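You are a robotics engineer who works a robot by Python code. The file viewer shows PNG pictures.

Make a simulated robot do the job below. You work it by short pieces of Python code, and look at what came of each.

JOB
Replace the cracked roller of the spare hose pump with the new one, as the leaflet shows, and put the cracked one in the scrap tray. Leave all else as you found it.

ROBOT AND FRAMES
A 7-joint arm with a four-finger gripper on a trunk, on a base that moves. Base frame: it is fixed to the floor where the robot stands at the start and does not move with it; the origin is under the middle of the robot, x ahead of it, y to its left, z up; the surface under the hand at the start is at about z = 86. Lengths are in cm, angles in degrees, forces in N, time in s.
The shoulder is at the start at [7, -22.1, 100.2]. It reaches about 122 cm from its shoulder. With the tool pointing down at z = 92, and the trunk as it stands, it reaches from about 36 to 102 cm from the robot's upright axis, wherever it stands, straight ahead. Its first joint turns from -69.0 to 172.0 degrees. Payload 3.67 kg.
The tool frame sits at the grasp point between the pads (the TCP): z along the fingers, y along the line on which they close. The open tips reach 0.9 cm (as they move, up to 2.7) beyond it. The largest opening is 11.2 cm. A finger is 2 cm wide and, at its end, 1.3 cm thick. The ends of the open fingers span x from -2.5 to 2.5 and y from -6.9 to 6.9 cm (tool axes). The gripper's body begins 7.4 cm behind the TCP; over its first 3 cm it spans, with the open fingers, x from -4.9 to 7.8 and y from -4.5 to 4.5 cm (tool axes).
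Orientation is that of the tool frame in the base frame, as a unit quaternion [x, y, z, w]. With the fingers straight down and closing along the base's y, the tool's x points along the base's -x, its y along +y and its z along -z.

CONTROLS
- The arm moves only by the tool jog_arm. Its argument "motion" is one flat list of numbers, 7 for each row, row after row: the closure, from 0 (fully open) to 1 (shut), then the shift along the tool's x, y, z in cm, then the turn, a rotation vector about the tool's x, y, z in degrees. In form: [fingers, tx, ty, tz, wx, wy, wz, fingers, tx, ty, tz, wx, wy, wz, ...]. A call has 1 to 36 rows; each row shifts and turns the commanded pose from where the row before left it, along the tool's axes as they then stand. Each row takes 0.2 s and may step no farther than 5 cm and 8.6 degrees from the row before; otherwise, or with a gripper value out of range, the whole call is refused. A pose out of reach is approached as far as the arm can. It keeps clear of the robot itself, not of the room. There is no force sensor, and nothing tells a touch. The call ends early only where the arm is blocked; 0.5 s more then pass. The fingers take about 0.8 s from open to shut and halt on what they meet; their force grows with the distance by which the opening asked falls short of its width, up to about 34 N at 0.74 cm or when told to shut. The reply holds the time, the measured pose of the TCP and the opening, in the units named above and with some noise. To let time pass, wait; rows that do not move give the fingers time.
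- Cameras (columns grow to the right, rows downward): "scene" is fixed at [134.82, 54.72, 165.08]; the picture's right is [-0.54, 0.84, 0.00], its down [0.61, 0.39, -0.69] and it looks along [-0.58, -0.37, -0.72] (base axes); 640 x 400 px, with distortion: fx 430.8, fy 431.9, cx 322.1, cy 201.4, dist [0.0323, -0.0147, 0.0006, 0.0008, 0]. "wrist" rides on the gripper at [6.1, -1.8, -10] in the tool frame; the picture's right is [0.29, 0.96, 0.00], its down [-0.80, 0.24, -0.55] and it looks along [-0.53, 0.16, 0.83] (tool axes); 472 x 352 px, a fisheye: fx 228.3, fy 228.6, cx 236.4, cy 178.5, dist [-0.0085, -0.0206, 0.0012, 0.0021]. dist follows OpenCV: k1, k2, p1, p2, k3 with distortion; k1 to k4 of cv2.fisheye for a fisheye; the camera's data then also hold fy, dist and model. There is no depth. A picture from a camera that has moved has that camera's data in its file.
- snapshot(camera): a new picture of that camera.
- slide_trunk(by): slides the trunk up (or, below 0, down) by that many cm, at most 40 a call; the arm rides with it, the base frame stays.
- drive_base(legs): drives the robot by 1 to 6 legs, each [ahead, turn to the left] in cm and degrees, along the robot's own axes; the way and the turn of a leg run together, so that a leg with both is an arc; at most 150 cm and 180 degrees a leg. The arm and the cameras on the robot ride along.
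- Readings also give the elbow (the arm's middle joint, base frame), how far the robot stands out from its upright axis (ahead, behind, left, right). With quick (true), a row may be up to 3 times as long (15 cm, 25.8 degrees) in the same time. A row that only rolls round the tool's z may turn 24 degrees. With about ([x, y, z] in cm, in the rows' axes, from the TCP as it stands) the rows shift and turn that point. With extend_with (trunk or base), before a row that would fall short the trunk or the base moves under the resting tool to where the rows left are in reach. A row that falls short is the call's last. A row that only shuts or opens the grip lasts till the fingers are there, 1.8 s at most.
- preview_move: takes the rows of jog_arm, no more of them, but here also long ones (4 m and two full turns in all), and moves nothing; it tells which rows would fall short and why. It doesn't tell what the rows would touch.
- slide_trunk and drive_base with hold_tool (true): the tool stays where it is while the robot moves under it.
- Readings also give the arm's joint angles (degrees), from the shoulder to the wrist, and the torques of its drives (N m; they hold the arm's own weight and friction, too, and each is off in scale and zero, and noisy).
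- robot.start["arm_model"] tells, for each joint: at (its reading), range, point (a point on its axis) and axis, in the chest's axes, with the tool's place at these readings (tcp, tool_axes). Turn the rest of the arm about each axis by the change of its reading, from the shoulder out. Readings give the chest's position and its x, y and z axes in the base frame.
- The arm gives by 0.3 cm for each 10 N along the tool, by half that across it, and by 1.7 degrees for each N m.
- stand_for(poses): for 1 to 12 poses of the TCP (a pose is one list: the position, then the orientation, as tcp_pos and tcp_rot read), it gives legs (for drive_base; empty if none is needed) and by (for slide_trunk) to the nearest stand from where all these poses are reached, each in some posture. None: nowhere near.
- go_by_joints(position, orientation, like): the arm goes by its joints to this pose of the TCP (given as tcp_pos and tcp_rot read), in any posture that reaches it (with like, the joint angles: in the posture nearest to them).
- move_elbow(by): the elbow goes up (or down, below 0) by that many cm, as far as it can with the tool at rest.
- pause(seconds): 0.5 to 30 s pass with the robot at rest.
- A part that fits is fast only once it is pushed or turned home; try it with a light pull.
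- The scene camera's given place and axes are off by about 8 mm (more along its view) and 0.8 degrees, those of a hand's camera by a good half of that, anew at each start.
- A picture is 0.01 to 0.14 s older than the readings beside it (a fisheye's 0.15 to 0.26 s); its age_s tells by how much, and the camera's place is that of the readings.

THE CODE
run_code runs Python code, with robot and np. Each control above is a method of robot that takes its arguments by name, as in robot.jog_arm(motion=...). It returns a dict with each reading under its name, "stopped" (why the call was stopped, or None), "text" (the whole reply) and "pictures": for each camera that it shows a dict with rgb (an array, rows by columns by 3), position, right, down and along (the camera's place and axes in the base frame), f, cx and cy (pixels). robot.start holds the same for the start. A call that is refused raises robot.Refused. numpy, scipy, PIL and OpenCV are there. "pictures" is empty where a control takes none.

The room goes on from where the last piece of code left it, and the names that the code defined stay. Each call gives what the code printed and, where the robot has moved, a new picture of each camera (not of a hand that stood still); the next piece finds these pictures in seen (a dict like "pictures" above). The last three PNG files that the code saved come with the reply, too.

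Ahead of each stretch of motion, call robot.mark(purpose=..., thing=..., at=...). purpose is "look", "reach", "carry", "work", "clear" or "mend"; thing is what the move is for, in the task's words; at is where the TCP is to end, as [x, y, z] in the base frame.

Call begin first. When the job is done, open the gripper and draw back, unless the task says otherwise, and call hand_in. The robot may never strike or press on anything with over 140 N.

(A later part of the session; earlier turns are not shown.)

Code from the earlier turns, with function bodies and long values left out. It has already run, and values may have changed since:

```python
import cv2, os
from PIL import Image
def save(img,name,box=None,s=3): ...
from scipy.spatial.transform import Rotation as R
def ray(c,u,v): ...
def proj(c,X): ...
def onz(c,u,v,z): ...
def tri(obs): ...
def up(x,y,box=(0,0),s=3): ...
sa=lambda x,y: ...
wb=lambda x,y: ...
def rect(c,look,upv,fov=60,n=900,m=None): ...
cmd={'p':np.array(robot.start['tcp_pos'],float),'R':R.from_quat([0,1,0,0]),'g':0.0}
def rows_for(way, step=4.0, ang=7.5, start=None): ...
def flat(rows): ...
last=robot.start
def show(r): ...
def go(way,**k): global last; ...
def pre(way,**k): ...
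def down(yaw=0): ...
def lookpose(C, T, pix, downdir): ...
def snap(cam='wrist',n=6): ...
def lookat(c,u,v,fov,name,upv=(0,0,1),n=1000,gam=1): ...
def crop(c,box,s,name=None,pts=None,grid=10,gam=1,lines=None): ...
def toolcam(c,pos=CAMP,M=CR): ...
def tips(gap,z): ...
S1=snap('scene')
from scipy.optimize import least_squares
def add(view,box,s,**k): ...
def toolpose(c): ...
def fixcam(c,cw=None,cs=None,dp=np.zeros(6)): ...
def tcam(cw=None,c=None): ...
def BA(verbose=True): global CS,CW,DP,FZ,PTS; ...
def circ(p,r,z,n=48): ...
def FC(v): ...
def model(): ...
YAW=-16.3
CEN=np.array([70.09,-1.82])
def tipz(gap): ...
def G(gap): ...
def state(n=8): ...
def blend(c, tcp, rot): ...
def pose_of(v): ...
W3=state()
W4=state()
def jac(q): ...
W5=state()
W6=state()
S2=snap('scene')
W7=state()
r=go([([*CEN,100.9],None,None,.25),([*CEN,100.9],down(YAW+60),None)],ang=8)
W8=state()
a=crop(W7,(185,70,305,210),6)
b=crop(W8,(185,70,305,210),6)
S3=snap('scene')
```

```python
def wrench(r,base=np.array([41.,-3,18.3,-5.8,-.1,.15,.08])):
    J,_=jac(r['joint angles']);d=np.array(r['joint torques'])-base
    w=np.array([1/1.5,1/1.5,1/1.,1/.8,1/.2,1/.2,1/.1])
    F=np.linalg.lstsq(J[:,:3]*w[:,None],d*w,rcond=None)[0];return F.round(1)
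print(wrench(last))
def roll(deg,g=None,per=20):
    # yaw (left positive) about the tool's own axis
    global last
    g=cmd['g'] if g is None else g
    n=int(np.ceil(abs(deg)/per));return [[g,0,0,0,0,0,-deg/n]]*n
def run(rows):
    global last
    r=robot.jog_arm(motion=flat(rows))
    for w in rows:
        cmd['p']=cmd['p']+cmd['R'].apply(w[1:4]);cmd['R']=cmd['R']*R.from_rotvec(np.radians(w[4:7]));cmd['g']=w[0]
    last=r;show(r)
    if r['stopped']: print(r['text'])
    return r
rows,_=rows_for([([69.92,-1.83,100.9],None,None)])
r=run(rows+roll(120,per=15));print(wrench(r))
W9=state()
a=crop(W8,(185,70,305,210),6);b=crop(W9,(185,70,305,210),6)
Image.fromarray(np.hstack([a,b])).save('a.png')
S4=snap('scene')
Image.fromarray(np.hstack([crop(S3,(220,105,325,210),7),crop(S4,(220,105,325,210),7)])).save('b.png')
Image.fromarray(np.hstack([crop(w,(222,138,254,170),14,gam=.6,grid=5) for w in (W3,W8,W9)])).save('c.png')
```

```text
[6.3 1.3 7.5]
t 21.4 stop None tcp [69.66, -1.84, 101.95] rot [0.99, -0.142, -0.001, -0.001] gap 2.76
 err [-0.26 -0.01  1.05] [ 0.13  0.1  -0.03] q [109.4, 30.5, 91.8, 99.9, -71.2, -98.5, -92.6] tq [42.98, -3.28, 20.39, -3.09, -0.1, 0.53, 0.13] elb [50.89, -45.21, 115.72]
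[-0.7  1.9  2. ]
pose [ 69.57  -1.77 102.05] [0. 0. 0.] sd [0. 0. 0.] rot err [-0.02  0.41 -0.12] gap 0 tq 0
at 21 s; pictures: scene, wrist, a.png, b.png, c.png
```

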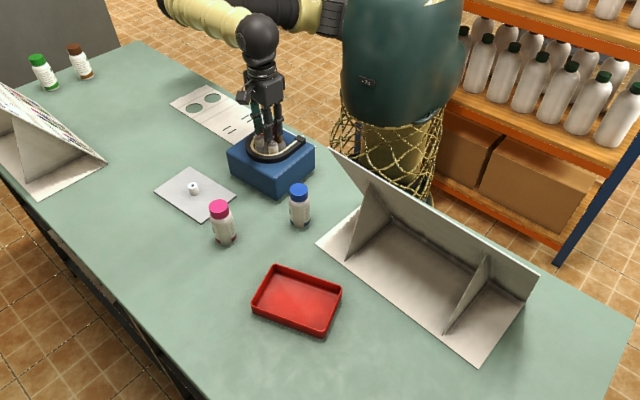

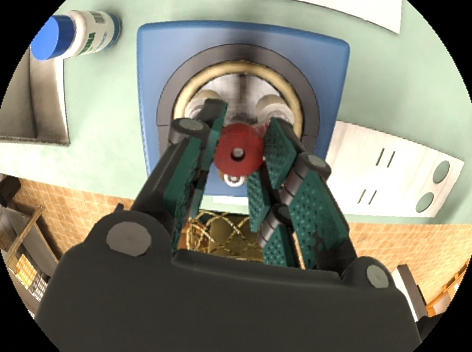

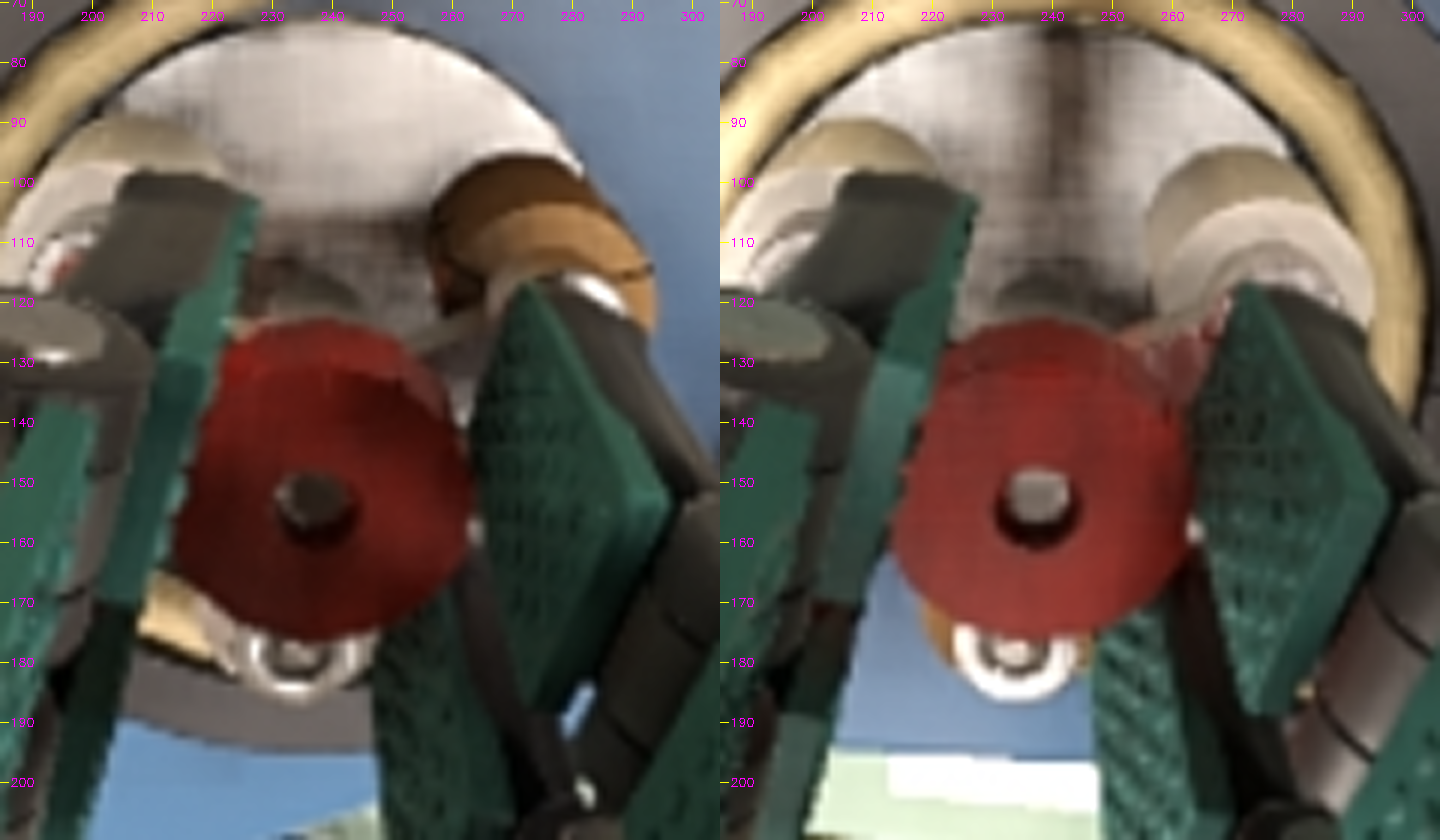

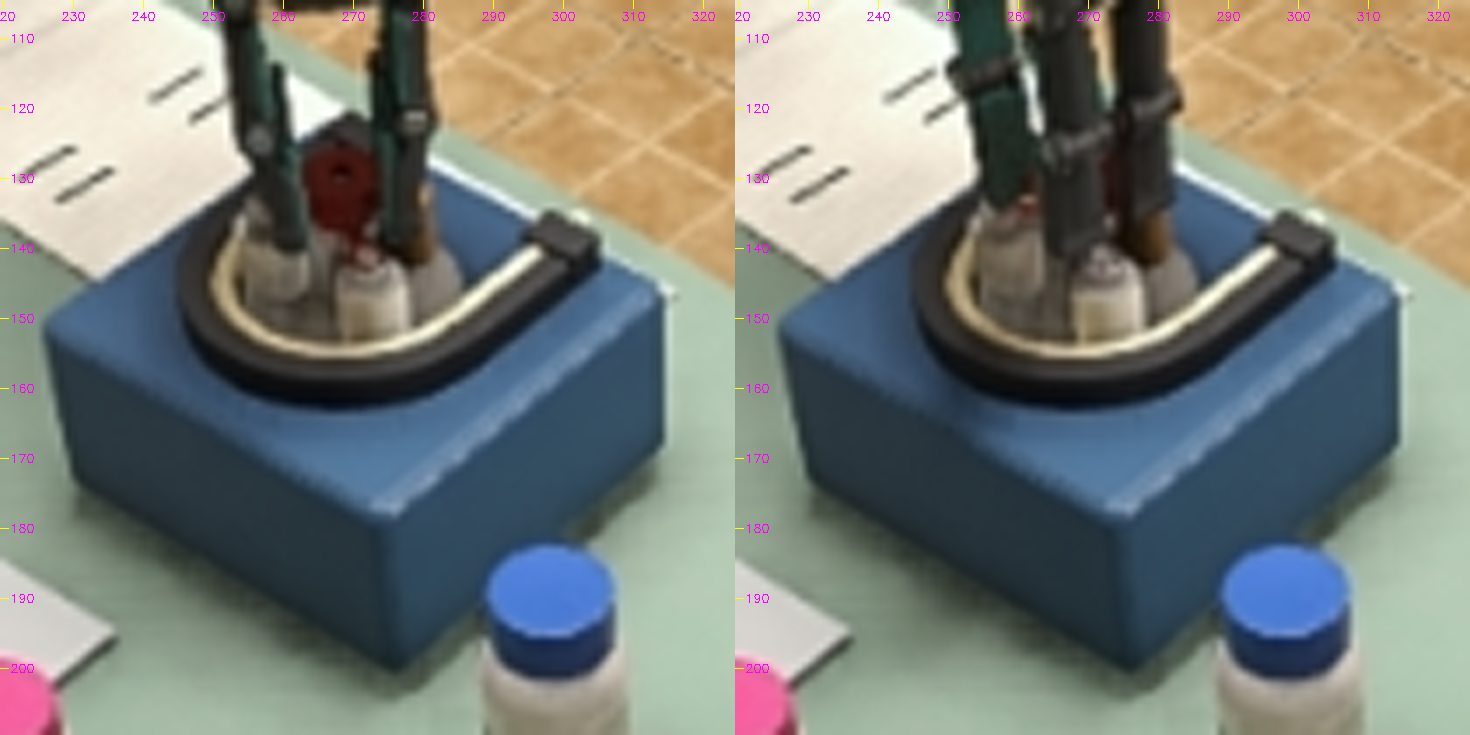

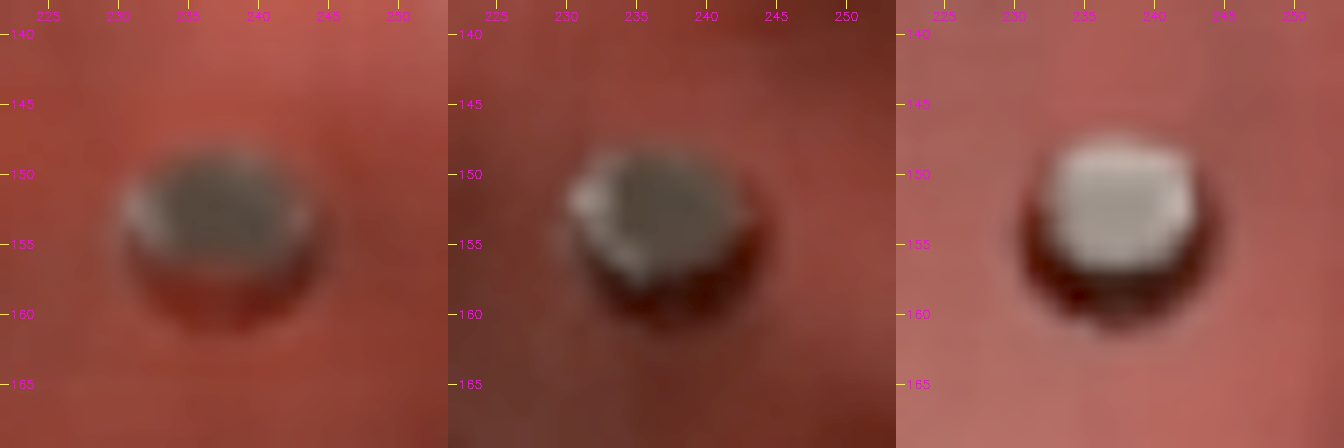

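```python
def plan(c,z,psi,half=10,s=50,cx=(0,0)):
    # plan view in the tool frame, plane tool-z=z, turned by psi
    tc=tcam(c=c);g=(np.arange(2*half*s)+.5)/s-half
    A,B=np.meshgrid(g,g)   # A right, B down
    x=-B;y=A;ca,sa_=np.cos(np.radians(psi)),np.sin(np.radians(psi))
    X=np.stack([ca*x-sa_*y+cx[0],sa_*x+ca*y+cx[1],z+0*x],-1).reshape(-1,3)
    uv=proj(tc,X).reshape(*A.shape,2).astype(np.float32)
    return cv2.remap(c['rgb'],uv[...,0],uv[...,1],cv2.INTER_CUBIC)
a=plan(W3,5.6,0);b=plan(W9,5.6,169.5);c_=plan(W8,5.6,49.5)
Image.fromarray(a).save('a.png');Image.fromarray(b).save('b.png');Image.fromarray(c_).save('c.png')
```

```text
at 21 s; pictures: a.png, b.png, c.png
```

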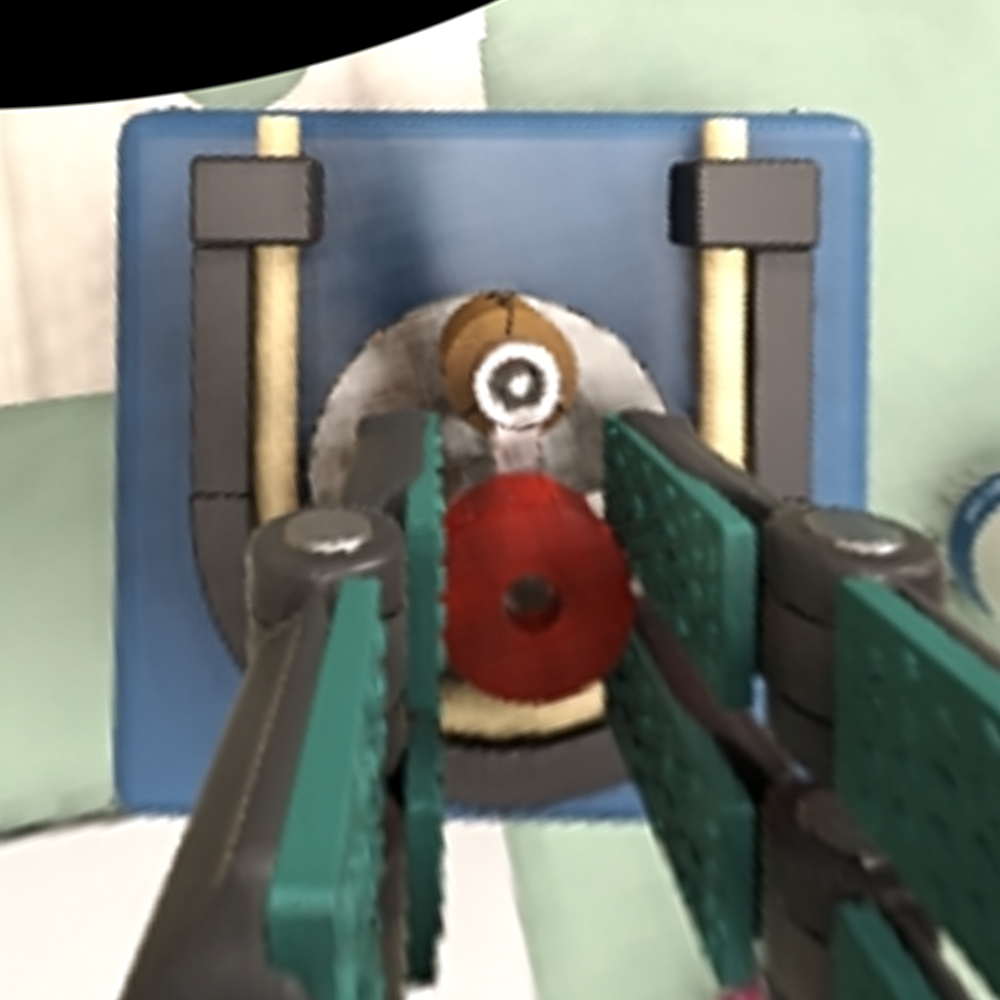

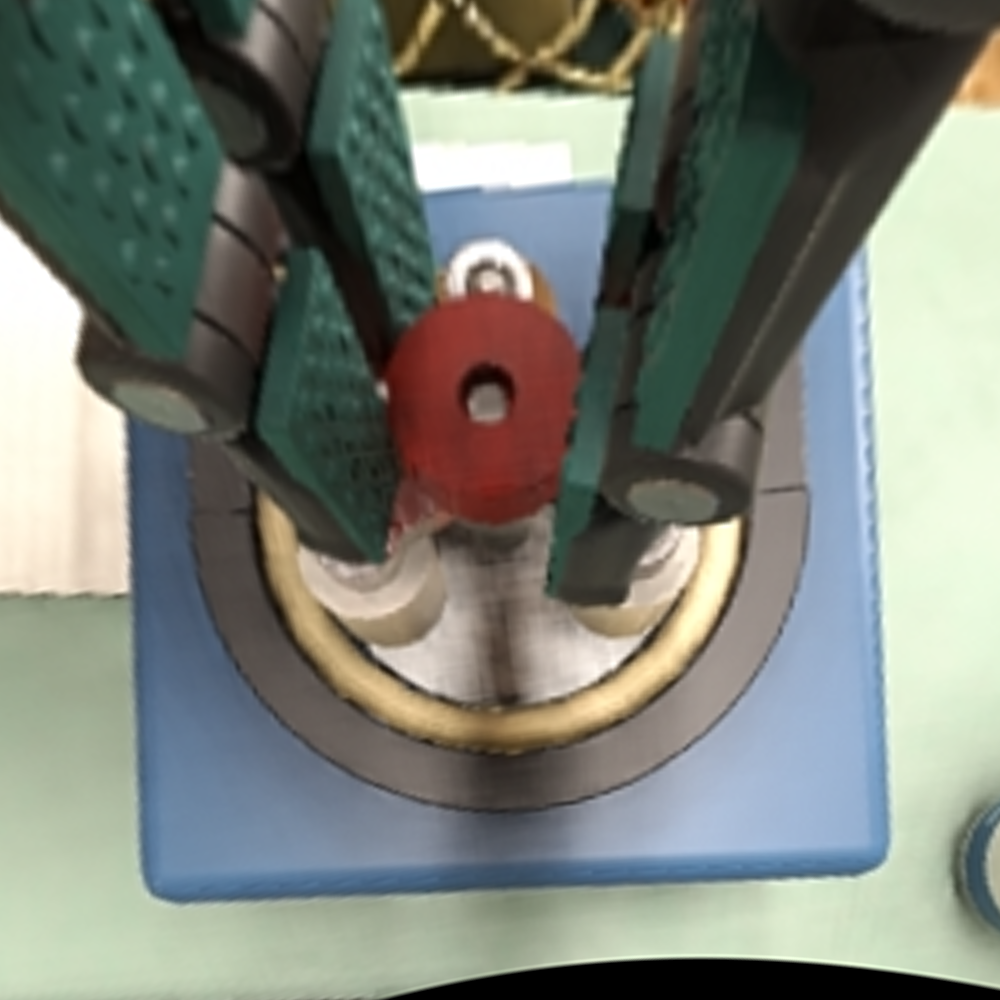

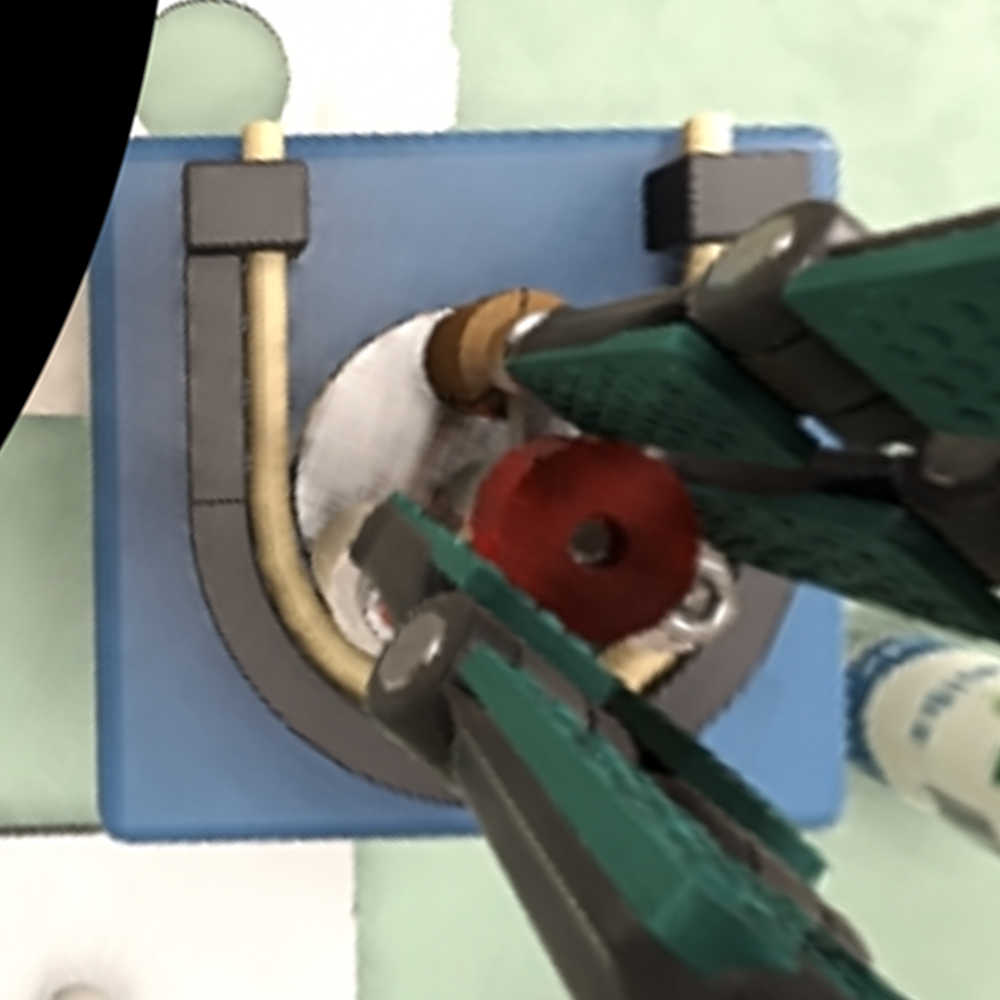

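```python
from scipy.ndimage import gaussian_filter1d
def edge(im,rows,c0,w=14,ch=None):
    p=im[rows[0]:rows[1],c0-w:c0+w].astype(float).mean(0)
    g=np.linalg.norm(np.gradient(gaussian_filter1d(p,1,axis=0),axis=0),axis=1);i=g.argmax()
    lo,hi=max(i-5,0),i+6;ww=np.clip(g[lo:hi]-.4*g[i],0,None)
    return c0-w+(np.arange(len(g))[lo:hi]*ww).sum()/ww.sum()
for n,w,psi,rows in(('W3',W3,0,(440,490)),('W4',W4,0,(440,490)),('W5',W5,0,(440,490)),('W7',W7,9.3,(400,450)),('W9',W9,171.7,(495,545))):
    im=plan(w,5.6,psi)
    l,r_=edge(im,rows,124,22),edge(im,rows,872,22)
    tl,tr=edge(im,rows,191),edge(im,rows,810)
    print(n,'box',round(l,1),round(r_,1),round(r_-l,1),'track',round(tl,1),round(tr,1),round(tr-tl,1))
Image.fromarray(plan(W9,5.6,171.7)).save('a.png')
```

```text
W3 box 115.3 866.8 751.5 track 188.8 812.2 623.4
W4 box 115.3 865.0 749.7 track 188.8 812.2 623.5
W5 box 115.1 865.8 750.7 track 188.6 812.0 623.4
W7 box 109.1 859.8 750.7 track 188.5 810.2 621.6
W9 box 128.3 879.3 751.0 track 188.6 810.2 621.5
at 21 s; pictures: a.png
```

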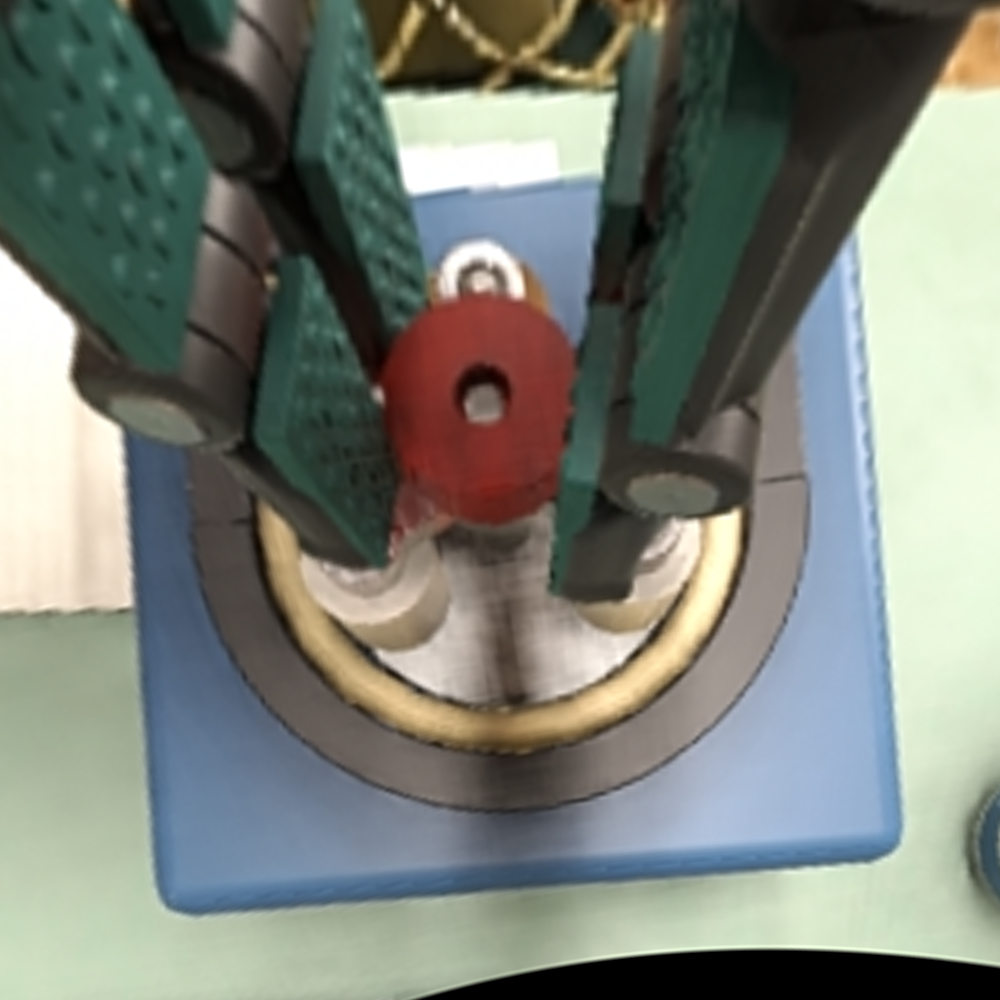

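```python
for n,w,psi,rr in(('W3',W3,-.2,[(410,450),(450,490),(250,300)]),('W5',W5,-.2,[(410,450),(450,490),(250,300)]),('W7',W7,8.8,[(400,450),(250,300)]),('W9',W9,167.6,[(510,550),(550,590),(700,750)])):
    im=plan(w,5.6,psi)
    for rows in rr:
        l,r_=edge(im,rows,122,22),edge(im,rows,872,22)
        tl,tr=edge(im,rows,191),edge(im,rows,810)
        print(n,rows,'box',round(l,1),round(r_,1),round(r_-l,1),'track',round(tl,1),round(tr,1),round(tr-tl,1))
a=plan(W3,5.6,-.2);b=plan(W9,5.6,167.6)[::-1,::-1]
Image.fromarray(np.vstack([a[440:520],b[440:520],a[100:300],b[100:300]])).resize((1500,840)).save('a.png')
```

```text
W3 (410, 450) box 115.5 867.5 752.0 track 189.3 813.1 623.8
W3 (450, 490) box 115.6 866.8 751.2 track 189.0 812.2 623.2
W3 (250, 300) box 117.1 870.1 753.0 track 191.2 814.9 623.8
W5 (410, 450) box 115.2 867.0 751.8 track 189.2 812.7 623.5
W5 (450, 490) box 115.4 865.9 750.5 track 188.7 811.9 623.1
W5 (250, 300) box 116.3 870.3 754.0 track 190.4 815.1 624.7
W7 (400, 450) box 109.7 860.4 750.6 track 188.8 810.9 622.1
W7 (250, 300) box 110.6 864.0 753.4 track 190.9 813.6 622.7
W9 (510, 550) box 127.9 876.3 748.4 track 187.9 809.2 621.2
W9 (550, 590) box 127.3 876.8 749.5 track 194.9 804.1 609.2
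W9 (700, 750) box 128.5 877.5 749.0 track 197.9 813.4 615.5
at 21 s; pictures: a.png
```

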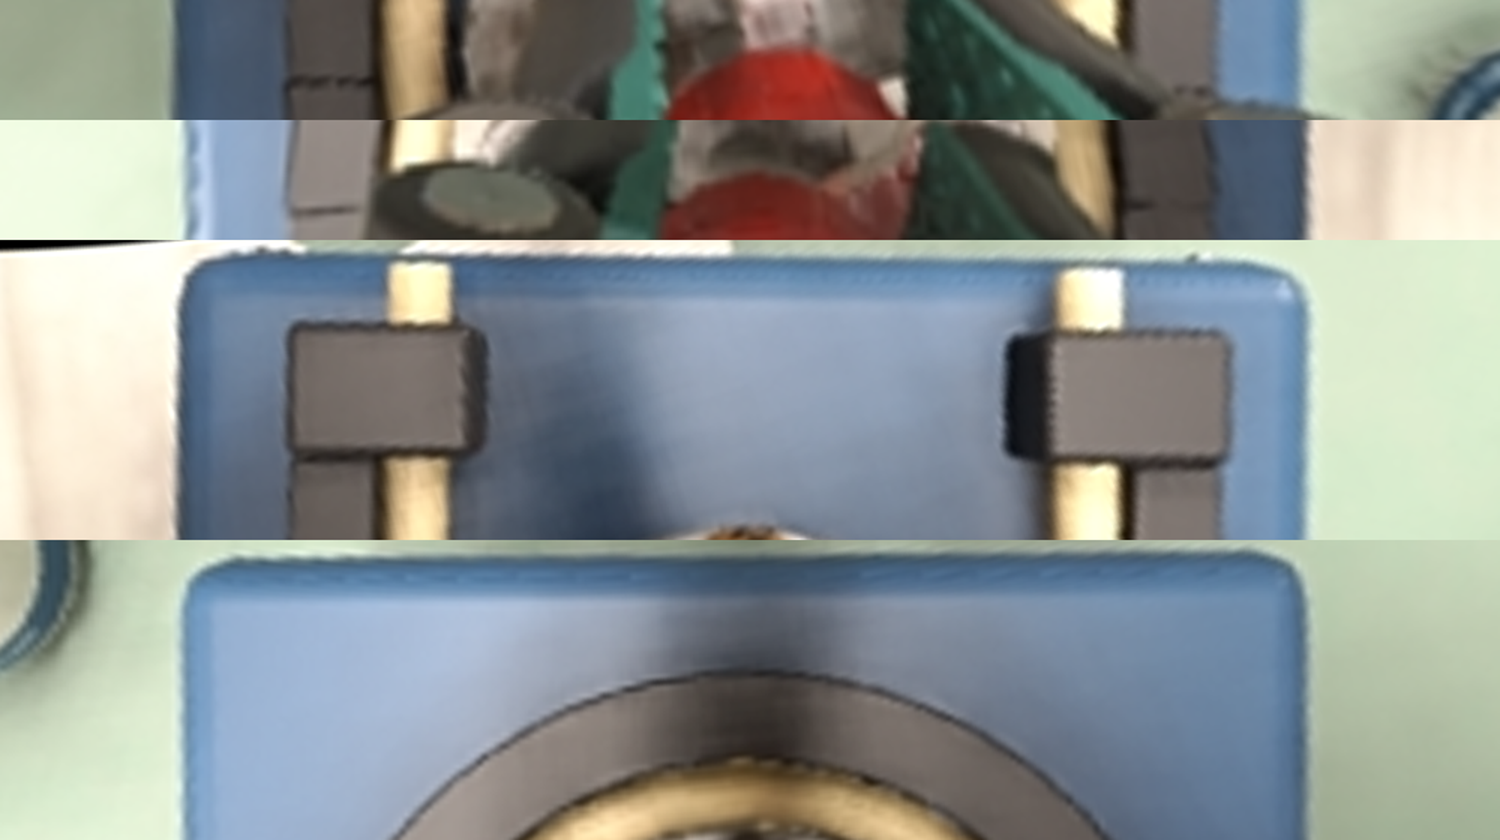

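```python
rows,_=rows_for([([69.9,-1.83,101.15],None,None)])
r=run(rows+roll(72,per=18));print(wrench(r))
W10=state()
a=crop(W9,(185,70,305,210),6);b=crop(W10,(185,70,305,210),6)
Image.fromarray(np.hstack([a,b])).save('a.png')
Image.fromarray(plan(W10,5.6,239.6)).save('b.png')
Image.fromarray(np.hstack([crop(w,(222,138,254,170),14,gam=.6,grid=5) for w in (W3,W9,W10)])).save('c.png')
```

```text
t 22.8 stop None tcp [69.61, -1.86, 102.09] rot [0.884, 0.468, -0.002, 0.001] gap 2.76
 err [-0.29 -0.03  0.94] [-0.21  0.15  0.09] q [107.6, 30.3, 94.8, 99.7, -72.5, -100.8, -164.1] tq [47.71, -2.48, 23.86, -4.49, -0.57, 0.91, 0.11] elb [51.37, -45.14, 114.17]
[1.7 2.9 9.4]
pose [ 69.43  -1.83 102.01] [0. 0. 0.] sd [0. 0. 0.] rot err [-0.44  0.11  0.14] gap 0 tq 0
at 23 s; pictures: scene, wrist, a.png, b.png, c.png
```

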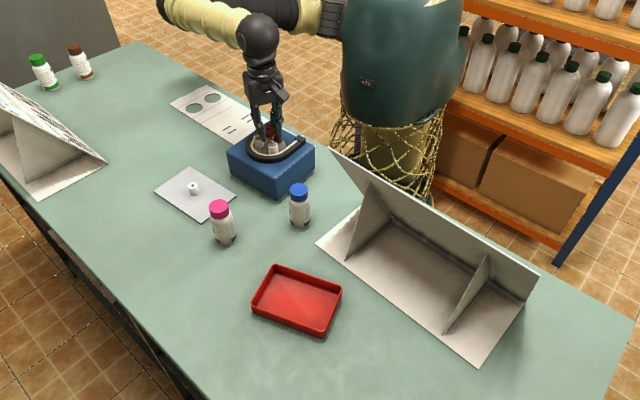

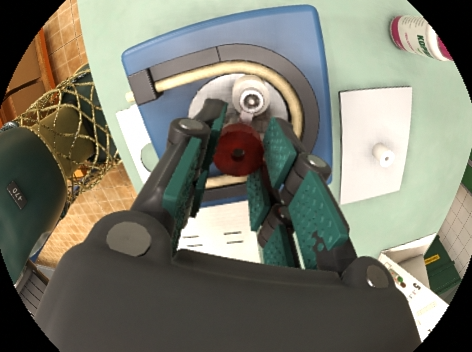

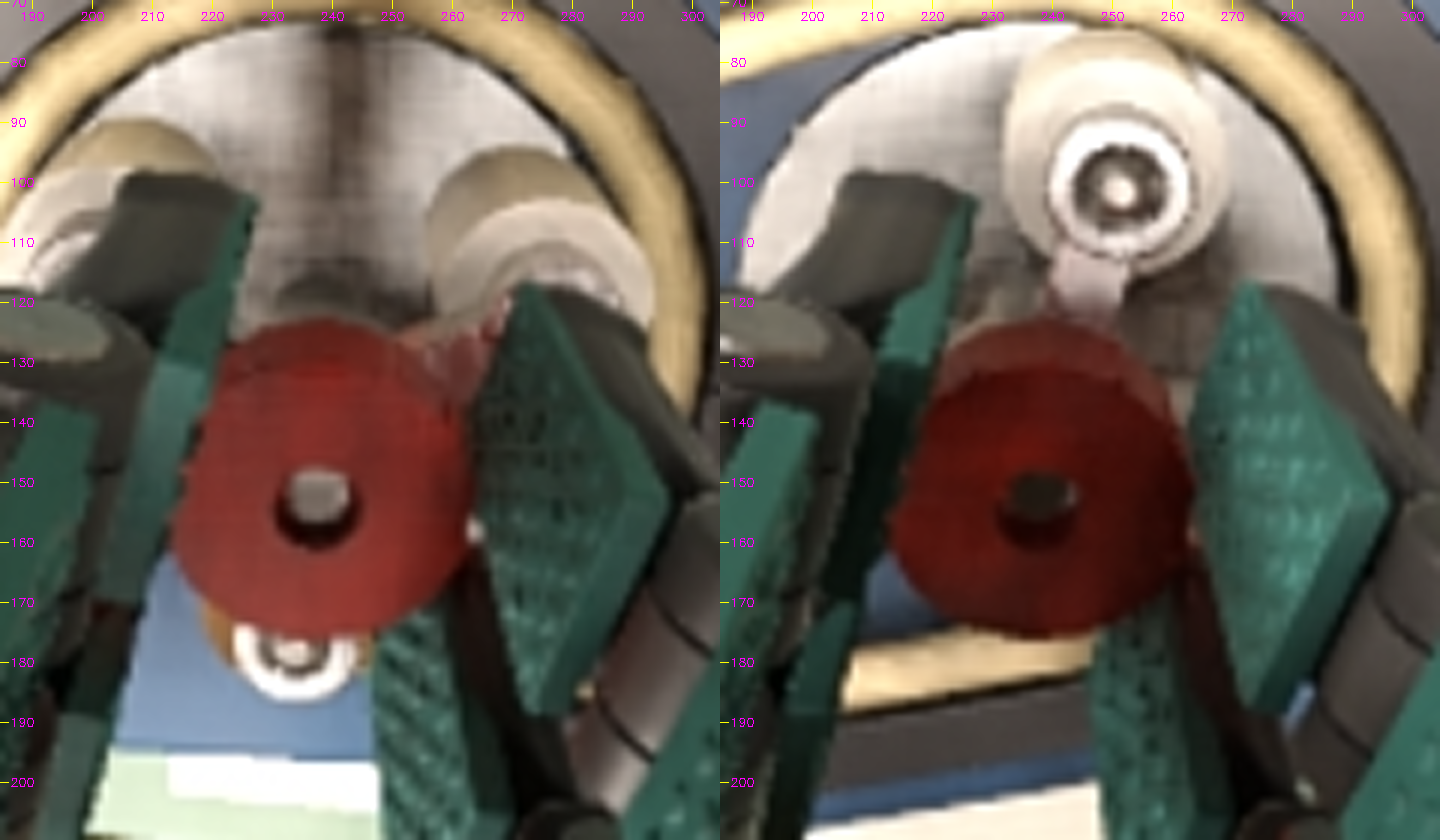

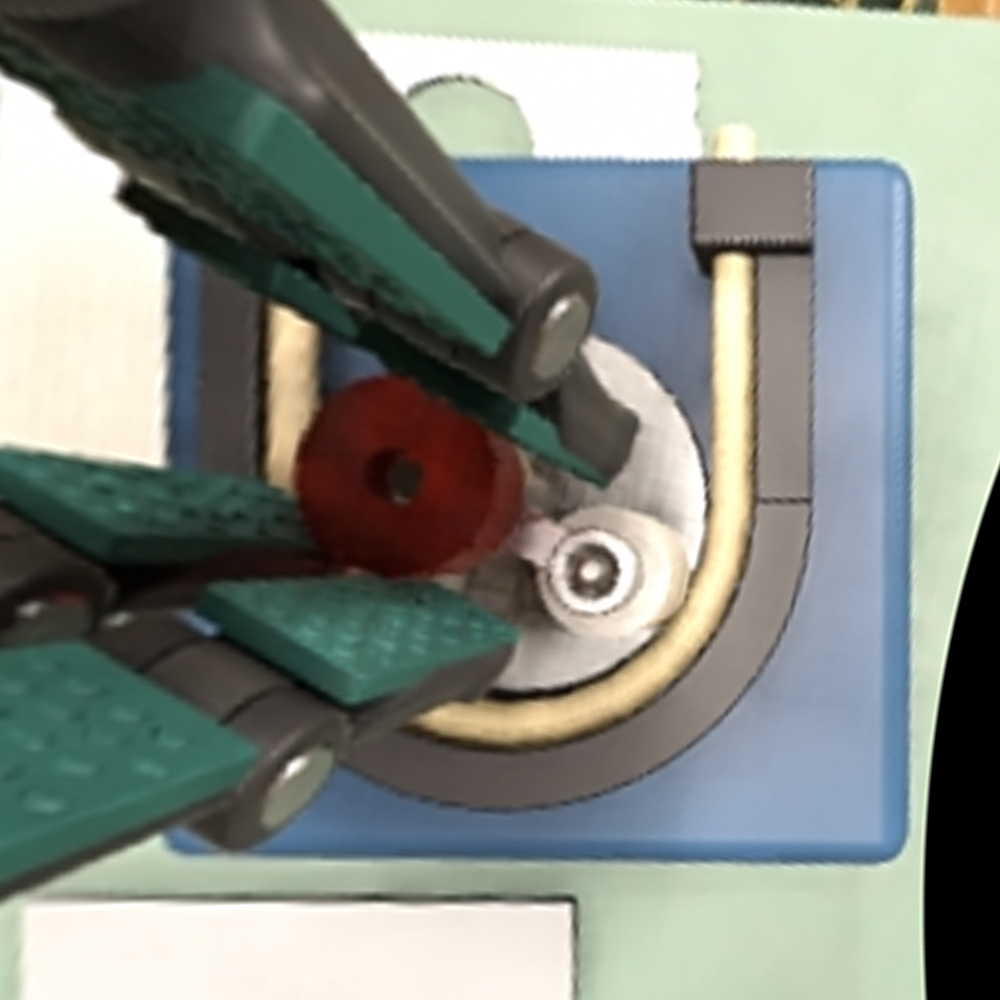

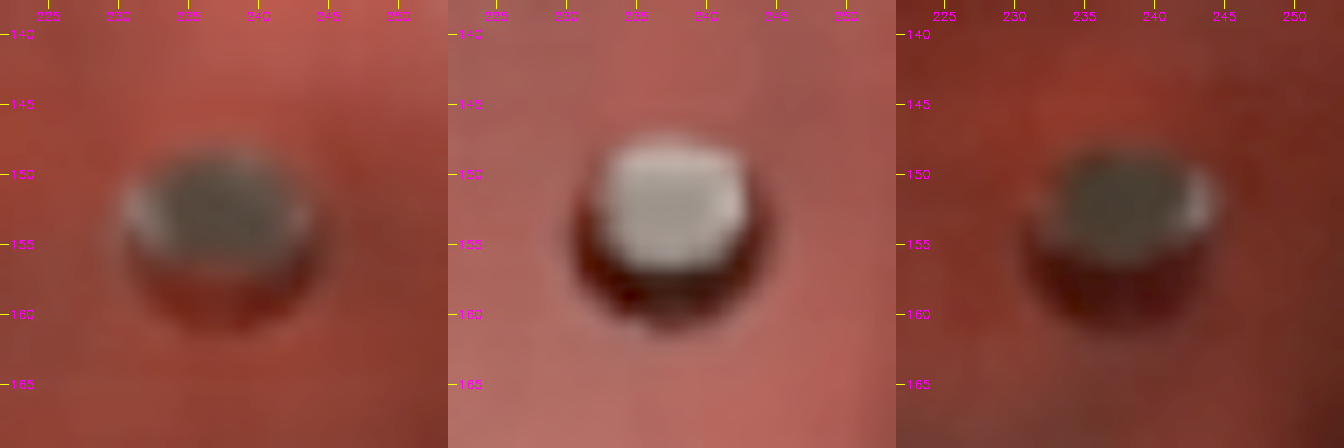

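```python
r=go([([69.8,-1.83,101.4],None,G(4.0)),([69.7,-1.83,102.0],None,None)]);print(wrench(r))
W11=state()
c=fixcam(blend(W11,r['tcp_pos'],r['tcp_rot']))
crop(W11,(185,70,305,210),7,'a.png');
```

```text
t 24.3 stop None tcp [69.64, -1.86, 102.11] rot [0.884, 0.468, -0.002, 0.001] gap 4.05
 err [-0.06 -0.03  0.11] [-0.21  0.15  0.09] q [107.8, 30.4, 94.3, 99.6, -72.3, -100.5, -164.3] tq [42.14, -1.78, 19.7, -3.0, -0.21, 0.11, 0.05] elb [51.28, -45.21, 114.4]
[-0.9 -0.1  1.1]
pose [ 69.46  -1.83 102.03] [0. 0. 0.] sd [0. 0. 0.] rot err [-0.42  0.16  0.14] gap 0 tq 0
cam-read [-0.18  0.03 -0.08] [-0.21  0.02  0.05]
at 24 s; pictures: scene, wrist, a.png
```

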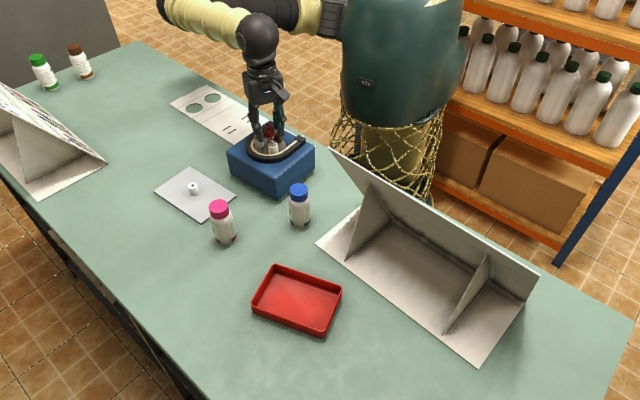

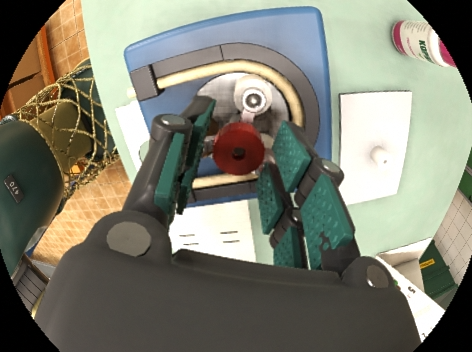

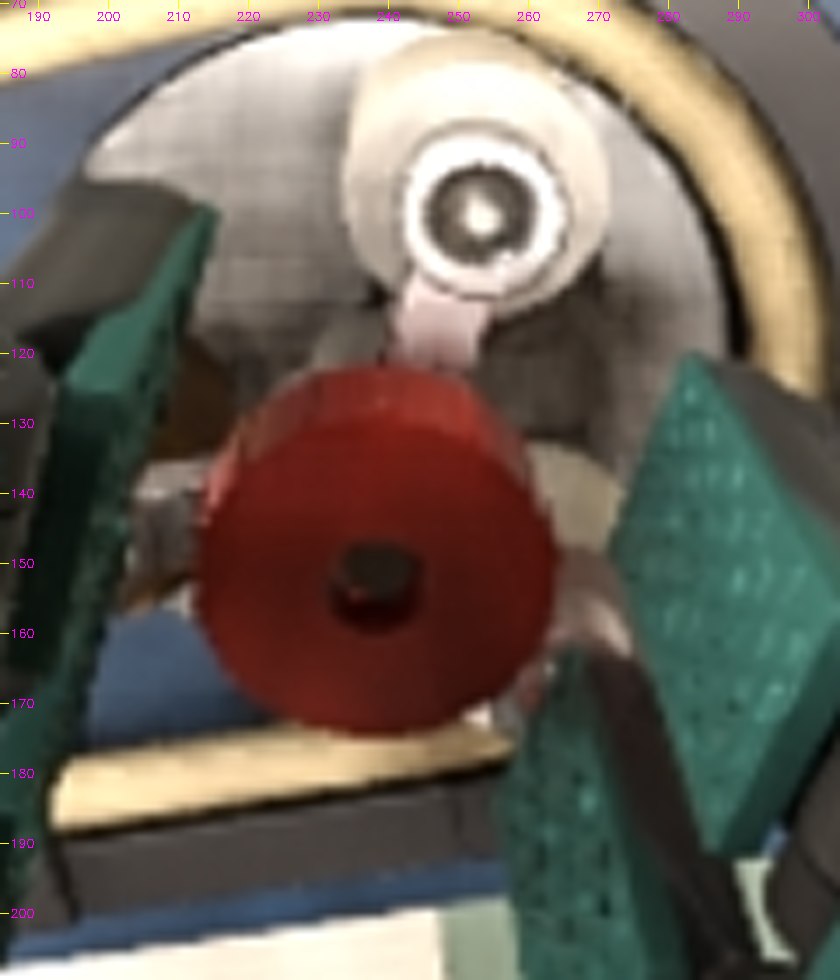

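```python
rows,_=rows_for([([69.66,-1.85,101.95],None,None)])
rows=rows+roll(-332,per=24)
print(robot.preview_move(motion=flat(rows))['text'])
r=run(rows);print(wrench(r))
W12=state()
def intool(c,u,v,z):
    tc=tcam(c=c);return onz(tc,u,v,z)
crop(W12,(185,70,305,210),7,'a.png',lines=[proj(tcam(),circ([0,0],1.5,1.5)),proj(tcam(),circ([0,0],.41,1.5))]);
```

```text
every row is in reach
t 27.8 stop None tcp [69.55, -1.93, 101.88] rot [0.746, 0.666, 0.001, -0.002] gap 4.05
 err [-0.11 -0.08 -0.07] [ 0.25  0.07 -0.19] q [142.3, 19.4, 47.5, 100.0, -41.9, -69.6, 148.8] tq [36.15, -0.23, 13.36, -8.6, -0.29, 0.13, 0.05] elb [39.67, -36.67, 138.49]
[ 2.8 -2.1 -3.3]
pose [ 69.58  -1.89 101.96] [0. 0. 0.] sd [0. 0. 0.] rot err [ 0.12 -0.08 -0.18] gap 0 tq 0
at 28 s; pictures: scene, wrist, a.png
```

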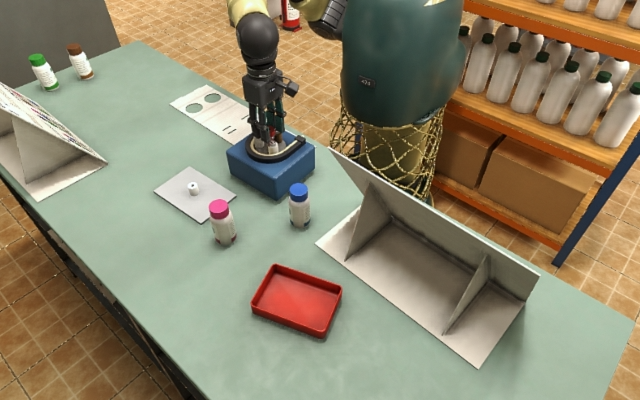

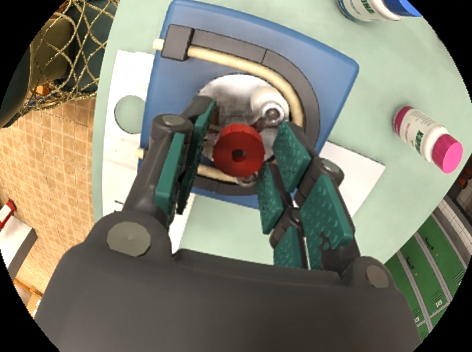

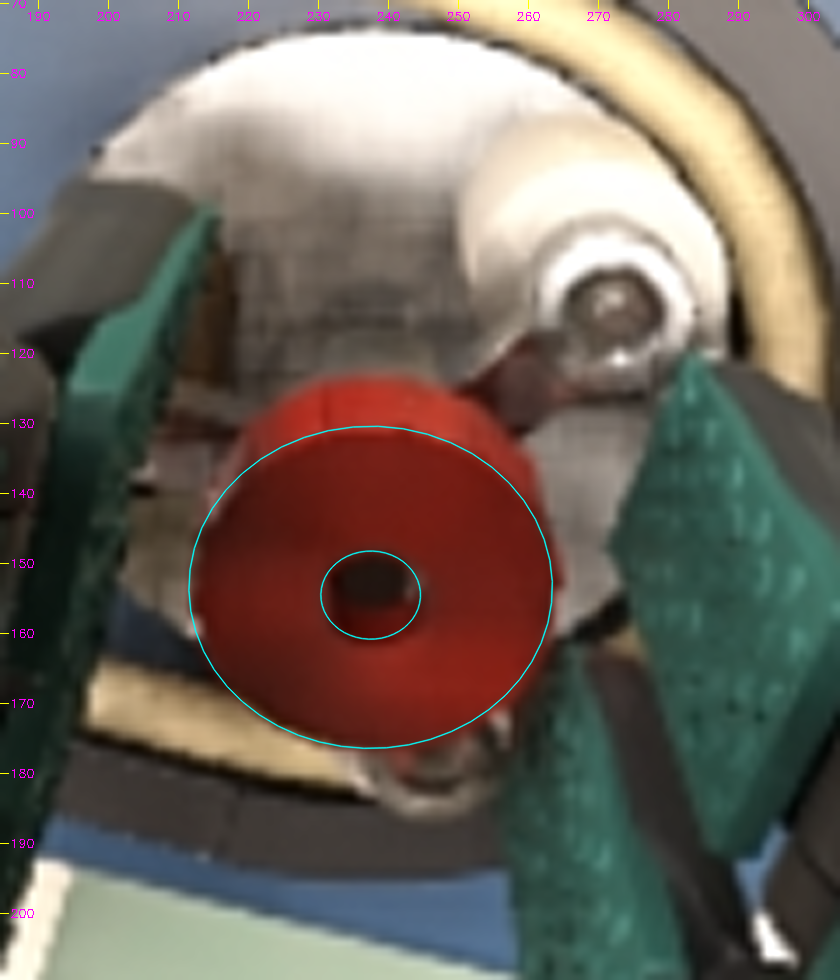

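```python
g=G(2.0)
rows=[[g,0,0,0,0,0,0],[g,0,0,-.12,0,0,0]]+roll(166,g,24)+[[g,0,0,-.15,0,0,0]]+roll(166,g,24)
r=run(rows);print(wrench(r))
W13=state()
a=crop(W10,(185,70,305,210),6);b=crop(W13,(185,70,305,210),6)
Image.fromarray(np.hstack([a,b])).save('a.png')
Image.fromarray(np.hstack([crop(w,(222,138,254,170),14,gam=.6,grid=5) for w in (W3,W10,W13)])).save('c.png')
```

```text
t 32.0 stop None tcp [69.63, -1.97, 101.99] rot [0.883, 0.47, -0.001, -0.001] gap 2.74
 err [-0.03 -0.12 -0.23] [0.05 0.15 0.35] q [107.8, 30.5, 94.3, 99.8, -72.3, -100.2, -164.5] tq [45.61, 0.98, 22.01, -4.8, -1.17, -0.26, 0.19] elb [51.4, -45.43, 114.8]
[ 2.4 -2.9  6.7]
pose [ 69.66  -1.81 102.09] [0. 0. 0.] sd [0. 0. 0.] rot err [-0.15 -0.05  0.35] gap 0 tq 0
at 32 s; pictures: scene, wrist, a.png, c.png
```

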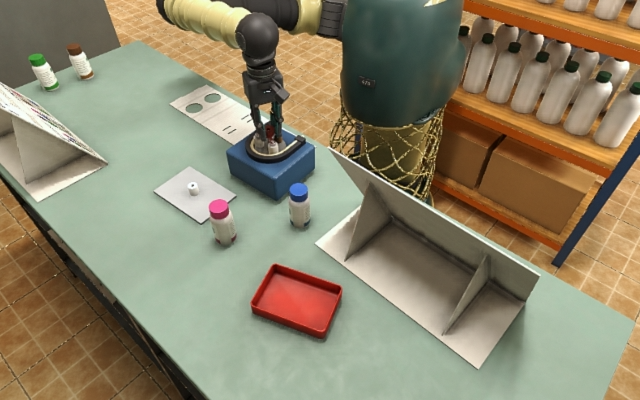

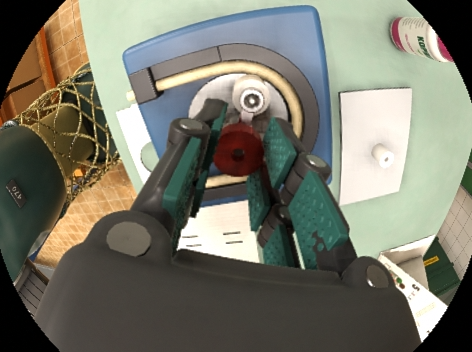

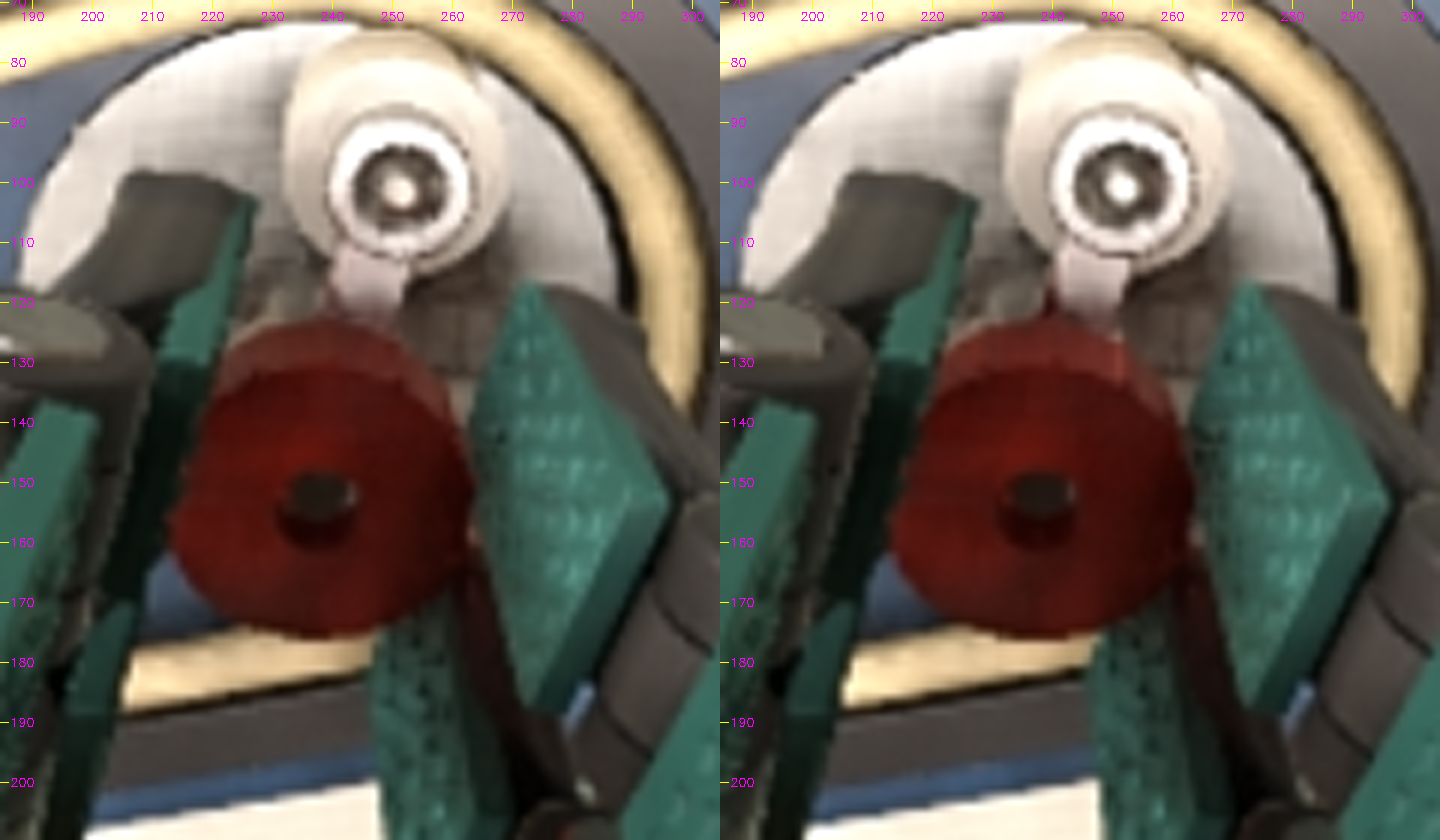

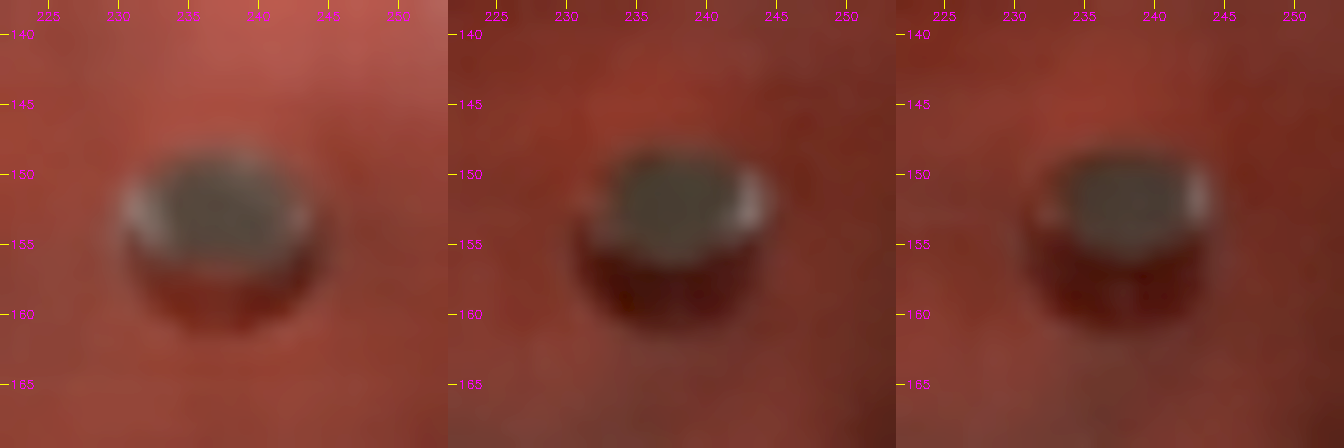

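```python
from scipy.ndimage import map_coordinates,gaussian_filter
def shift(A,B,box):
    x0,y0,x1,y1=box;a=gaussian_filter(A['rgb'].astype(float),(.7,.7,0));b=gaussian_filter(B['rgb'].astype(float),(.7,.7,0))
    Y,X=np.mgrid[y0:y1,x0:x1]
    def f(p): return np.concatenate([(map_coordinates(b[...,k],[Y+p[1],X+p[0]],order=3)*p[2]+p[3]-a[y0:y1,x0:x1,k]).ravel() for k in range(3)])
    return least_squares(f,[0.01,0.01,1,0],diff_step=None,x_scale=[1,1,.1,10]).x[:2].round(2)
for n,bx in dict(shaft=(232,152,245,159),capfar=(225,172,245,181),capnear=(228,127,250,135),ring=(238,88,265,112),farhose=(208,178,243,204),clamp=(126,66,160,104),corner=(300,2,330,20),corner2=(118,42,140,62),trackR=(300,90,322,130),corner3=(325,150,340,205),fingR=(262,115,280,135)).items(): print(n,shift(W10,W13,bx))
d=np.abs(W10['rgb'].astype(int)-W13['rgb']).clip(0,60)*4
Image.fromarray(d.astype(np.uint8)).resize((1416,1056)).save('a.png')
```

```text
shaft [ 0.22 -0.7 ]
capfar [-0.66 -0.05]
capnear [-0.86 -0.35]
ring [ 0.32 -0.51]
farhose [-0.73 -0.38]
clamp [ 0.78 -0.99]
corner [0.55 0.58]
corner2 [ 1.03 -0.9 ]
trackR [-0.   -0.07]
corner3 [-0.16 -0.21]
fingR [ 0.   -0.02]
at 32 s; pictures: a.png
```

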